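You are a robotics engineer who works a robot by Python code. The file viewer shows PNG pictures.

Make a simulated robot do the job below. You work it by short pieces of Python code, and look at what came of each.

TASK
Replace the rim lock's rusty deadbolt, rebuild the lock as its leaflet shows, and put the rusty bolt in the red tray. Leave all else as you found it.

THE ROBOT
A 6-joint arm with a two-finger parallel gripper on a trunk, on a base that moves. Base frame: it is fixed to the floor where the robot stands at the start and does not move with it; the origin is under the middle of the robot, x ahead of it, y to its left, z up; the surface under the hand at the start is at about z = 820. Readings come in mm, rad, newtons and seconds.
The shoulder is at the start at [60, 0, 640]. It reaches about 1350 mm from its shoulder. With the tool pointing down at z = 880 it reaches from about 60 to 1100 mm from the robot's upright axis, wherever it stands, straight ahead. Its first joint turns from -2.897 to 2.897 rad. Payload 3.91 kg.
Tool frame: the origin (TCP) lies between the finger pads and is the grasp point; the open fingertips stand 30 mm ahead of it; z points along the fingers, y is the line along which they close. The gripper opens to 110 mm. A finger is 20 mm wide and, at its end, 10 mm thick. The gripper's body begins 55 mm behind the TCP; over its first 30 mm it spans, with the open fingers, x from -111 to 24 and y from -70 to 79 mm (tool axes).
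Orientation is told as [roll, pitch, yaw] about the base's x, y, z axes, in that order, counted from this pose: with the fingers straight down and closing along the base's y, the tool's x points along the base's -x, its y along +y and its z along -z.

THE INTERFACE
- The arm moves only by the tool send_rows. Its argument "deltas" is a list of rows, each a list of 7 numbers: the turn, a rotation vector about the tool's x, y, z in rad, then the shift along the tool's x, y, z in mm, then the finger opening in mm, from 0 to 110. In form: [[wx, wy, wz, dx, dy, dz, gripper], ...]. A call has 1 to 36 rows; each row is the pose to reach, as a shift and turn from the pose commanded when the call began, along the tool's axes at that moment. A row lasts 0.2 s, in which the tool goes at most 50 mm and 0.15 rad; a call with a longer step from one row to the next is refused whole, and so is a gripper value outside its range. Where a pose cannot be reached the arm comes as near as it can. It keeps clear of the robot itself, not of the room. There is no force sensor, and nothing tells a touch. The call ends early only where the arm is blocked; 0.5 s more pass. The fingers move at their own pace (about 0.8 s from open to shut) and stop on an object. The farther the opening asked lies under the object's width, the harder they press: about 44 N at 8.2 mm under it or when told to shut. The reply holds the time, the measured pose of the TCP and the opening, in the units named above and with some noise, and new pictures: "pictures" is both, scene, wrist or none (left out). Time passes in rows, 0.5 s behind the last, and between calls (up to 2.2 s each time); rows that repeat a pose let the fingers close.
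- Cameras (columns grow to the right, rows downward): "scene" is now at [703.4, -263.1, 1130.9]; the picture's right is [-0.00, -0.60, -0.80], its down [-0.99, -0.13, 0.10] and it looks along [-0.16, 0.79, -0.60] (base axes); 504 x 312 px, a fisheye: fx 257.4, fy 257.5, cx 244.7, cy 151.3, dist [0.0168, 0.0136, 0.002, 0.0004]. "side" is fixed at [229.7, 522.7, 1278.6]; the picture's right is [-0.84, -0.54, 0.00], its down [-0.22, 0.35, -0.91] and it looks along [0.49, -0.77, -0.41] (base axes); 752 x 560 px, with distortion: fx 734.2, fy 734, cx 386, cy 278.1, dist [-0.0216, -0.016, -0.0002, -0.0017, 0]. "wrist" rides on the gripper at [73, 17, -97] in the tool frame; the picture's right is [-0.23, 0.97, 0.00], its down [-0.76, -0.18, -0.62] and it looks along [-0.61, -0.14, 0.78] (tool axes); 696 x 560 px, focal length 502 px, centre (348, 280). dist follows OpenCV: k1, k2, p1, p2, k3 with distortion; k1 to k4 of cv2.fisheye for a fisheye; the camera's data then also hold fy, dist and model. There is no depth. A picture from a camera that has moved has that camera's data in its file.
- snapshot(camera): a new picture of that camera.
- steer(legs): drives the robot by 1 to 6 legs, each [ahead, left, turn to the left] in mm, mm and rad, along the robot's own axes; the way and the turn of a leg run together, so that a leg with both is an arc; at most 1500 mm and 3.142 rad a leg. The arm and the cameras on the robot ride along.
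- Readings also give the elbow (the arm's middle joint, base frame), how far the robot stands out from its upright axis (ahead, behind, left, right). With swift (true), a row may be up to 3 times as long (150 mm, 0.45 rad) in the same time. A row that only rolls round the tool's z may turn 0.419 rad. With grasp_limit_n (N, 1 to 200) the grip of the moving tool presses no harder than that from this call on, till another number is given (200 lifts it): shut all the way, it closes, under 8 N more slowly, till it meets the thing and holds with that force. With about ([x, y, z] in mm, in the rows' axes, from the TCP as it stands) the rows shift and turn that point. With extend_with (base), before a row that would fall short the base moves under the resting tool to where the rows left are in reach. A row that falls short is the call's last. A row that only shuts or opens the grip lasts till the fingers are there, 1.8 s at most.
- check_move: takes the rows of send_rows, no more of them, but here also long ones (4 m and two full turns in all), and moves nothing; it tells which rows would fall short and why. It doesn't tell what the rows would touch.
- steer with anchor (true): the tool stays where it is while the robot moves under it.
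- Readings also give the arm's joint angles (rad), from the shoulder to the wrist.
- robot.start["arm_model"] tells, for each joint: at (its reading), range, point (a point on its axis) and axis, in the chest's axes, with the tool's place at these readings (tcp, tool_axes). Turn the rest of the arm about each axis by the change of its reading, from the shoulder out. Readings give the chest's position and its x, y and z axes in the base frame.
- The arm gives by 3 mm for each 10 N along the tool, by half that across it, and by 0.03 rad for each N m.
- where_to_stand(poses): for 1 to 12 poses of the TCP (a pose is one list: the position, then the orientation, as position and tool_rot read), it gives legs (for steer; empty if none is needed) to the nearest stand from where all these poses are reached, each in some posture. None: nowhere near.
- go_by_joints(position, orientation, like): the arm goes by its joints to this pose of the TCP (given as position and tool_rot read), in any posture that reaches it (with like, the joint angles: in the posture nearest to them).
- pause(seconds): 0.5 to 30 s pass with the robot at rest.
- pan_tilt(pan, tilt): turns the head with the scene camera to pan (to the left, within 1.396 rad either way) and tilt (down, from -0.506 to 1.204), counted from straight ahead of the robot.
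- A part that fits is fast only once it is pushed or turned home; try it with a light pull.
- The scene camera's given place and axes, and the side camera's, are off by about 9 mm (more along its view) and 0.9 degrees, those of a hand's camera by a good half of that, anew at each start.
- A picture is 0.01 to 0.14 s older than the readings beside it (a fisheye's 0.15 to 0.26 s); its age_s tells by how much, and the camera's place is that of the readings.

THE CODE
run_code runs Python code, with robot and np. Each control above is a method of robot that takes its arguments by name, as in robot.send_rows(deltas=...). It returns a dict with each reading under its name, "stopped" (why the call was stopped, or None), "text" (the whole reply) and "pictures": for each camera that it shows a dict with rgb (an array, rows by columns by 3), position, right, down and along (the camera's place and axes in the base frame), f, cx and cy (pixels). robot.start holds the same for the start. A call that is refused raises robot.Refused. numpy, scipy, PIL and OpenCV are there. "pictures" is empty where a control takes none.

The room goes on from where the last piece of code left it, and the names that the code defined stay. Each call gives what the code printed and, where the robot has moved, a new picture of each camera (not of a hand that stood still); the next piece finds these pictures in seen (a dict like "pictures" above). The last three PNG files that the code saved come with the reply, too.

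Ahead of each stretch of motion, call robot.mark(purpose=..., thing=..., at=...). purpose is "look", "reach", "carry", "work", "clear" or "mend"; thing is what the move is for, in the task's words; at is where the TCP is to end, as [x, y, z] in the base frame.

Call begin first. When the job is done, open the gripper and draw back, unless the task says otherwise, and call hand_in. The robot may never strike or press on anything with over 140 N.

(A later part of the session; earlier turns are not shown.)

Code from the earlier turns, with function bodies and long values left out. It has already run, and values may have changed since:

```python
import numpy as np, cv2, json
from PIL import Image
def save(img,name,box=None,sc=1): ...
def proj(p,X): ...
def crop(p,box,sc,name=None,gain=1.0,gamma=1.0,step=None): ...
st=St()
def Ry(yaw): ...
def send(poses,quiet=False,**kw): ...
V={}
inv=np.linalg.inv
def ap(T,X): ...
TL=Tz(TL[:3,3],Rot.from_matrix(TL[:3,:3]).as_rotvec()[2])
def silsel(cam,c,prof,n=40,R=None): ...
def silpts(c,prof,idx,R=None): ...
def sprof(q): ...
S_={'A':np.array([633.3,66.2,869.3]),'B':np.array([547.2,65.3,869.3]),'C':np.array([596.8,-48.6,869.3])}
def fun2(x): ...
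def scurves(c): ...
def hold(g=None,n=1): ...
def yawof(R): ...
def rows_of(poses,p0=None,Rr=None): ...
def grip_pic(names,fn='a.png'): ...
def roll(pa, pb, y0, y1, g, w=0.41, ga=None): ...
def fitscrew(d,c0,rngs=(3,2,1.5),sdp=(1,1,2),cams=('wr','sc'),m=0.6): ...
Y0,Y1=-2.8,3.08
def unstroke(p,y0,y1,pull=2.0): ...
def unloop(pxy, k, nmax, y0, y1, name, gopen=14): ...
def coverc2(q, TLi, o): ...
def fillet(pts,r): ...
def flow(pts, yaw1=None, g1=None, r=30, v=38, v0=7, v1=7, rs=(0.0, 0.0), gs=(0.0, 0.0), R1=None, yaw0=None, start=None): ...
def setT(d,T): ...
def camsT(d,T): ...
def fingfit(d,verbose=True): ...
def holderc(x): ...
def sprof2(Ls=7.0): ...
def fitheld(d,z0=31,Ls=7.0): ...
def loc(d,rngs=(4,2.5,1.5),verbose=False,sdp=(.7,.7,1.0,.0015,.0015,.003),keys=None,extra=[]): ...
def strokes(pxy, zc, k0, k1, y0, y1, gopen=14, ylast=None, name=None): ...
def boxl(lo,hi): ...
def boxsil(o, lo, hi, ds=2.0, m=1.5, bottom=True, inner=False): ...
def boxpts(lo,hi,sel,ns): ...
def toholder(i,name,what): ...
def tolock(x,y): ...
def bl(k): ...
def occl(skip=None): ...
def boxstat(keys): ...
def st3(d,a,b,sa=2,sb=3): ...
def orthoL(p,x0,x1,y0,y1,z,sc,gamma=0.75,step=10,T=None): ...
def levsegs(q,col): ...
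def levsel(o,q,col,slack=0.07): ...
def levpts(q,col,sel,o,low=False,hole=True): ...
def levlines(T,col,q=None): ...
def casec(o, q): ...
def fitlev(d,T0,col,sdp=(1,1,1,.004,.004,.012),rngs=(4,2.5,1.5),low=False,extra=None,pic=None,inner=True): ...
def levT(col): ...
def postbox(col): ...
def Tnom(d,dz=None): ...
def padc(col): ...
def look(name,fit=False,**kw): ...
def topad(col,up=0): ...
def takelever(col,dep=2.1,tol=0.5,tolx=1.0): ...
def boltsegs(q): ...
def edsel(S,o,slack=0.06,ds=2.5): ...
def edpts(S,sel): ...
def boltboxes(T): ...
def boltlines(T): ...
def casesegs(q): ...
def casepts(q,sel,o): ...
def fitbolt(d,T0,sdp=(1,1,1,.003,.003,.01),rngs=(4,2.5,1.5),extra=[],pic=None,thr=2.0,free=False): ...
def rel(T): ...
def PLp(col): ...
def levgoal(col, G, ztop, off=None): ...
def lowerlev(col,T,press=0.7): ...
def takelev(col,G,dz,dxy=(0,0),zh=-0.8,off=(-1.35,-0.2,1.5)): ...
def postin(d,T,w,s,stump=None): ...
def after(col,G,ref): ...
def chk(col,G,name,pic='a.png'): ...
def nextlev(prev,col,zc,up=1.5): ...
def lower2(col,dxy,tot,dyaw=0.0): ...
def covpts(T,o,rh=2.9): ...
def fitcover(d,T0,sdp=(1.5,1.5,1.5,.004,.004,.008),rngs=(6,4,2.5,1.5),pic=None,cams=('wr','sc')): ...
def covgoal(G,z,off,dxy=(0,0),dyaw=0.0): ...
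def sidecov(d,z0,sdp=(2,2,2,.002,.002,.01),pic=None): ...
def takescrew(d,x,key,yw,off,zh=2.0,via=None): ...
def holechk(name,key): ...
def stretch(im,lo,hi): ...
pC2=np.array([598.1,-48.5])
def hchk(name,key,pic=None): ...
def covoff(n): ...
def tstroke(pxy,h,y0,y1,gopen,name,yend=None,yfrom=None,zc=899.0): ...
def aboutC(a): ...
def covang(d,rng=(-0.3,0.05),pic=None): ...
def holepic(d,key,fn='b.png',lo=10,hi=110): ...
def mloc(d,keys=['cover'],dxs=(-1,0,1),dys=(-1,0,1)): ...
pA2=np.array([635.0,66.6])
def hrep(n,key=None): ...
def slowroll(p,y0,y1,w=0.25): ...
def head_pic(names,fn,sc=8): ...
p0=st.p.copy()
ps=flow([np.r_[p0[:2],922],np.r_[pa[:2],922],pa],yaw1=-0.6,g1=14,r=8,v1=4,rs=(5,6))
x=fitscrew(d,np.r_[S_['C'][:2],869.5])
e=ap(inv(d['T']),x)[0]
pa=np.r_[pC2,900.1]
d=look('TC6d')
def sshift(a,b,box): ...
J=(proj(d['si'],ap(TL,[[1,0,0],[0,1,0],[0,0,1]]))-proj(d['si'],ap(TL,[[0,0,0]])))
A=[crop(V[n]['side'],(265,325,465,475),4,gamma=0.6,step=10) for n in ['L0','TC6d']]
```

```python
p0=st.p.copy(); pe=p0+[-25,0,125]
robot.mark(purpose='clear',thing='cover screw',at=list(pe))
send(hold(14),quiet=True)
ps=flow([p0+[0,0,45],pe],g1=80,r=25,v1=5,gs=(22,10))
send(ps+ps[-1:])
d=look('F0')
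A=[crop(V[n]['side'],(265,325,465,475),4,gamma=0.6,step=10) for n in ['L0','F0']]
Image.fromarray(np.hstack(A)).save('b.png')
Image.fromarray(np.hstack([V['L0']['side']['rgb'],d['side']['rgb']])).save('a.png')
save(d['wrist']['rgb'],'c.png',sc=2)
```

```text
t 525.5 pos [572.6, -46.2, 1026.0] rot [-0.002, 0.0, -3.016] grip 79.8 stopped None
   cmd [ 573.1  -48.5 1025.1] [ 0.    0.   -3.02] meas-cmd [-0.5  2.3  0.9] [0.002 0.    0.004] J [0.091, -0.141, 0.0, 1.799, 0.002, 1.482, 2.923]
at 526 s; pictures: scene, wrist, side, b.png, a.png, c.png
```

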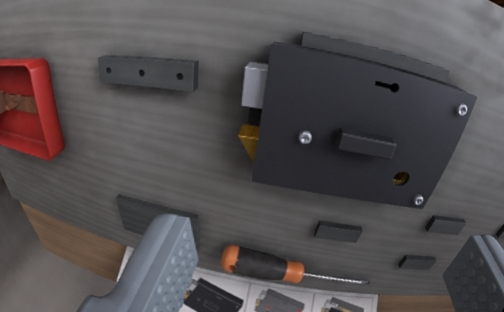

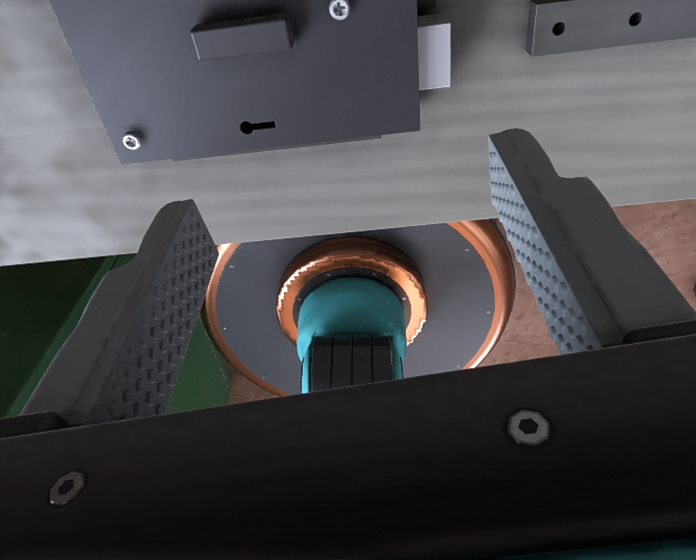

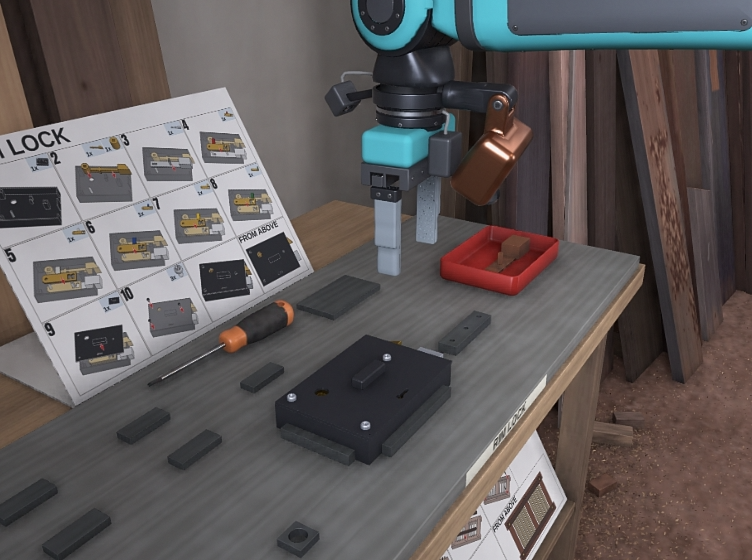

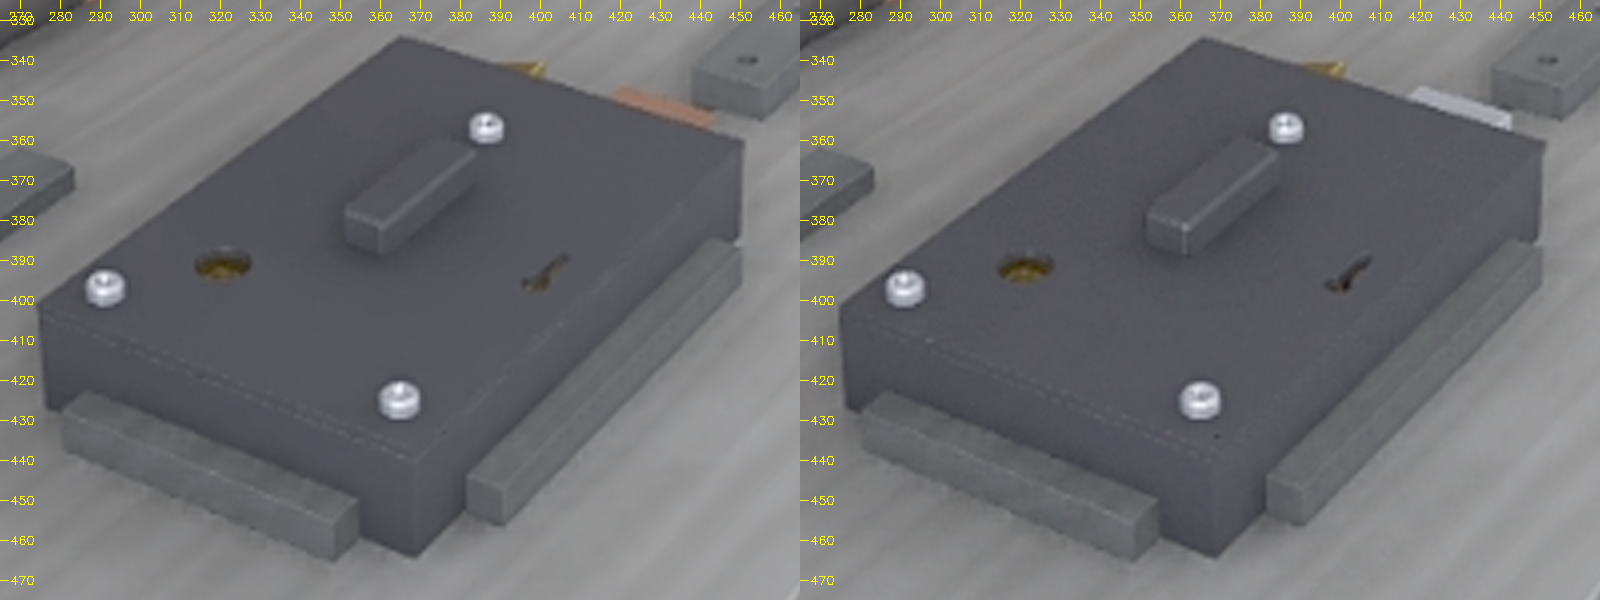

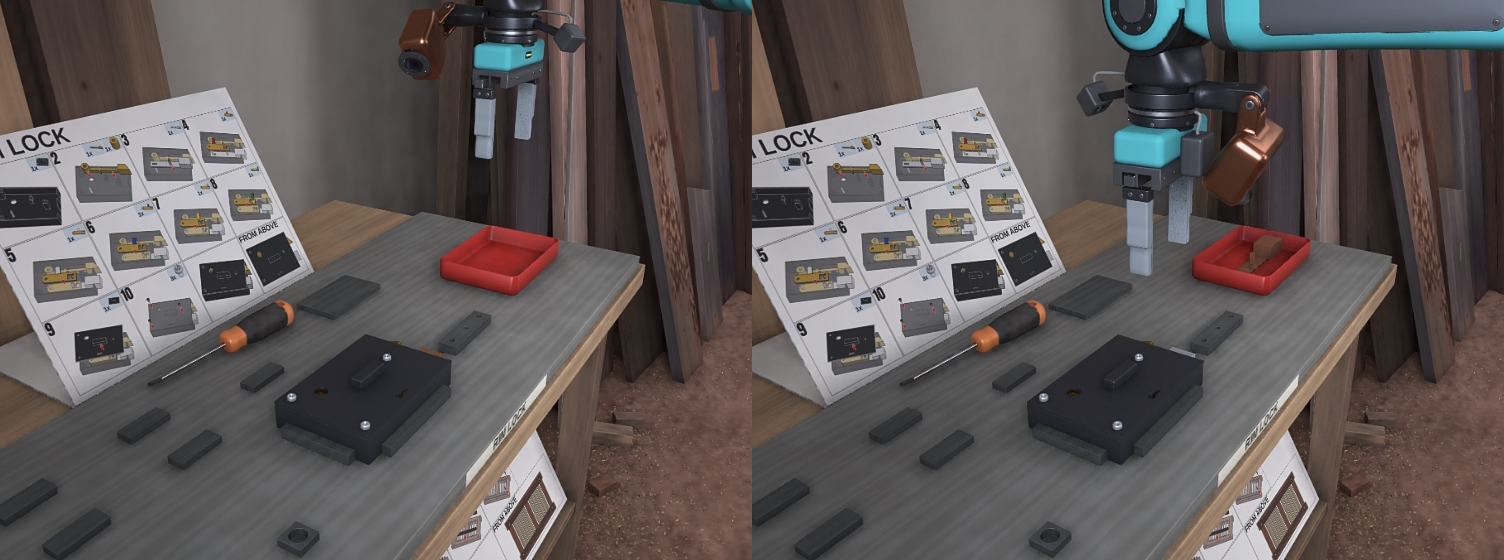

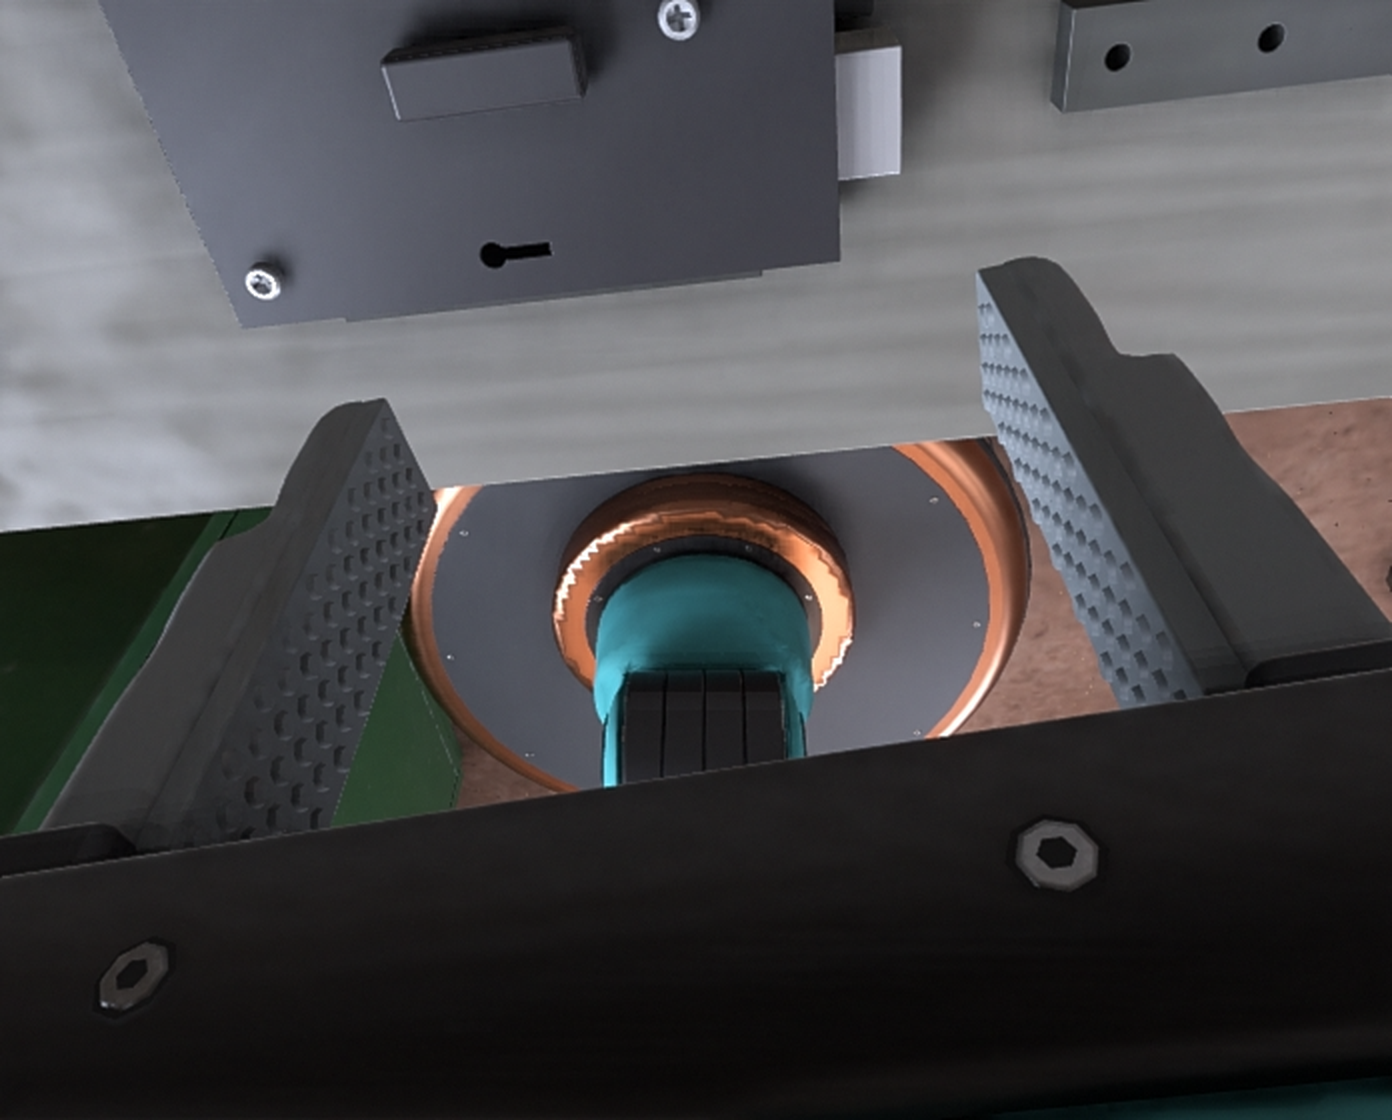

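Request:
hand_in()

```text
Handed in.
```

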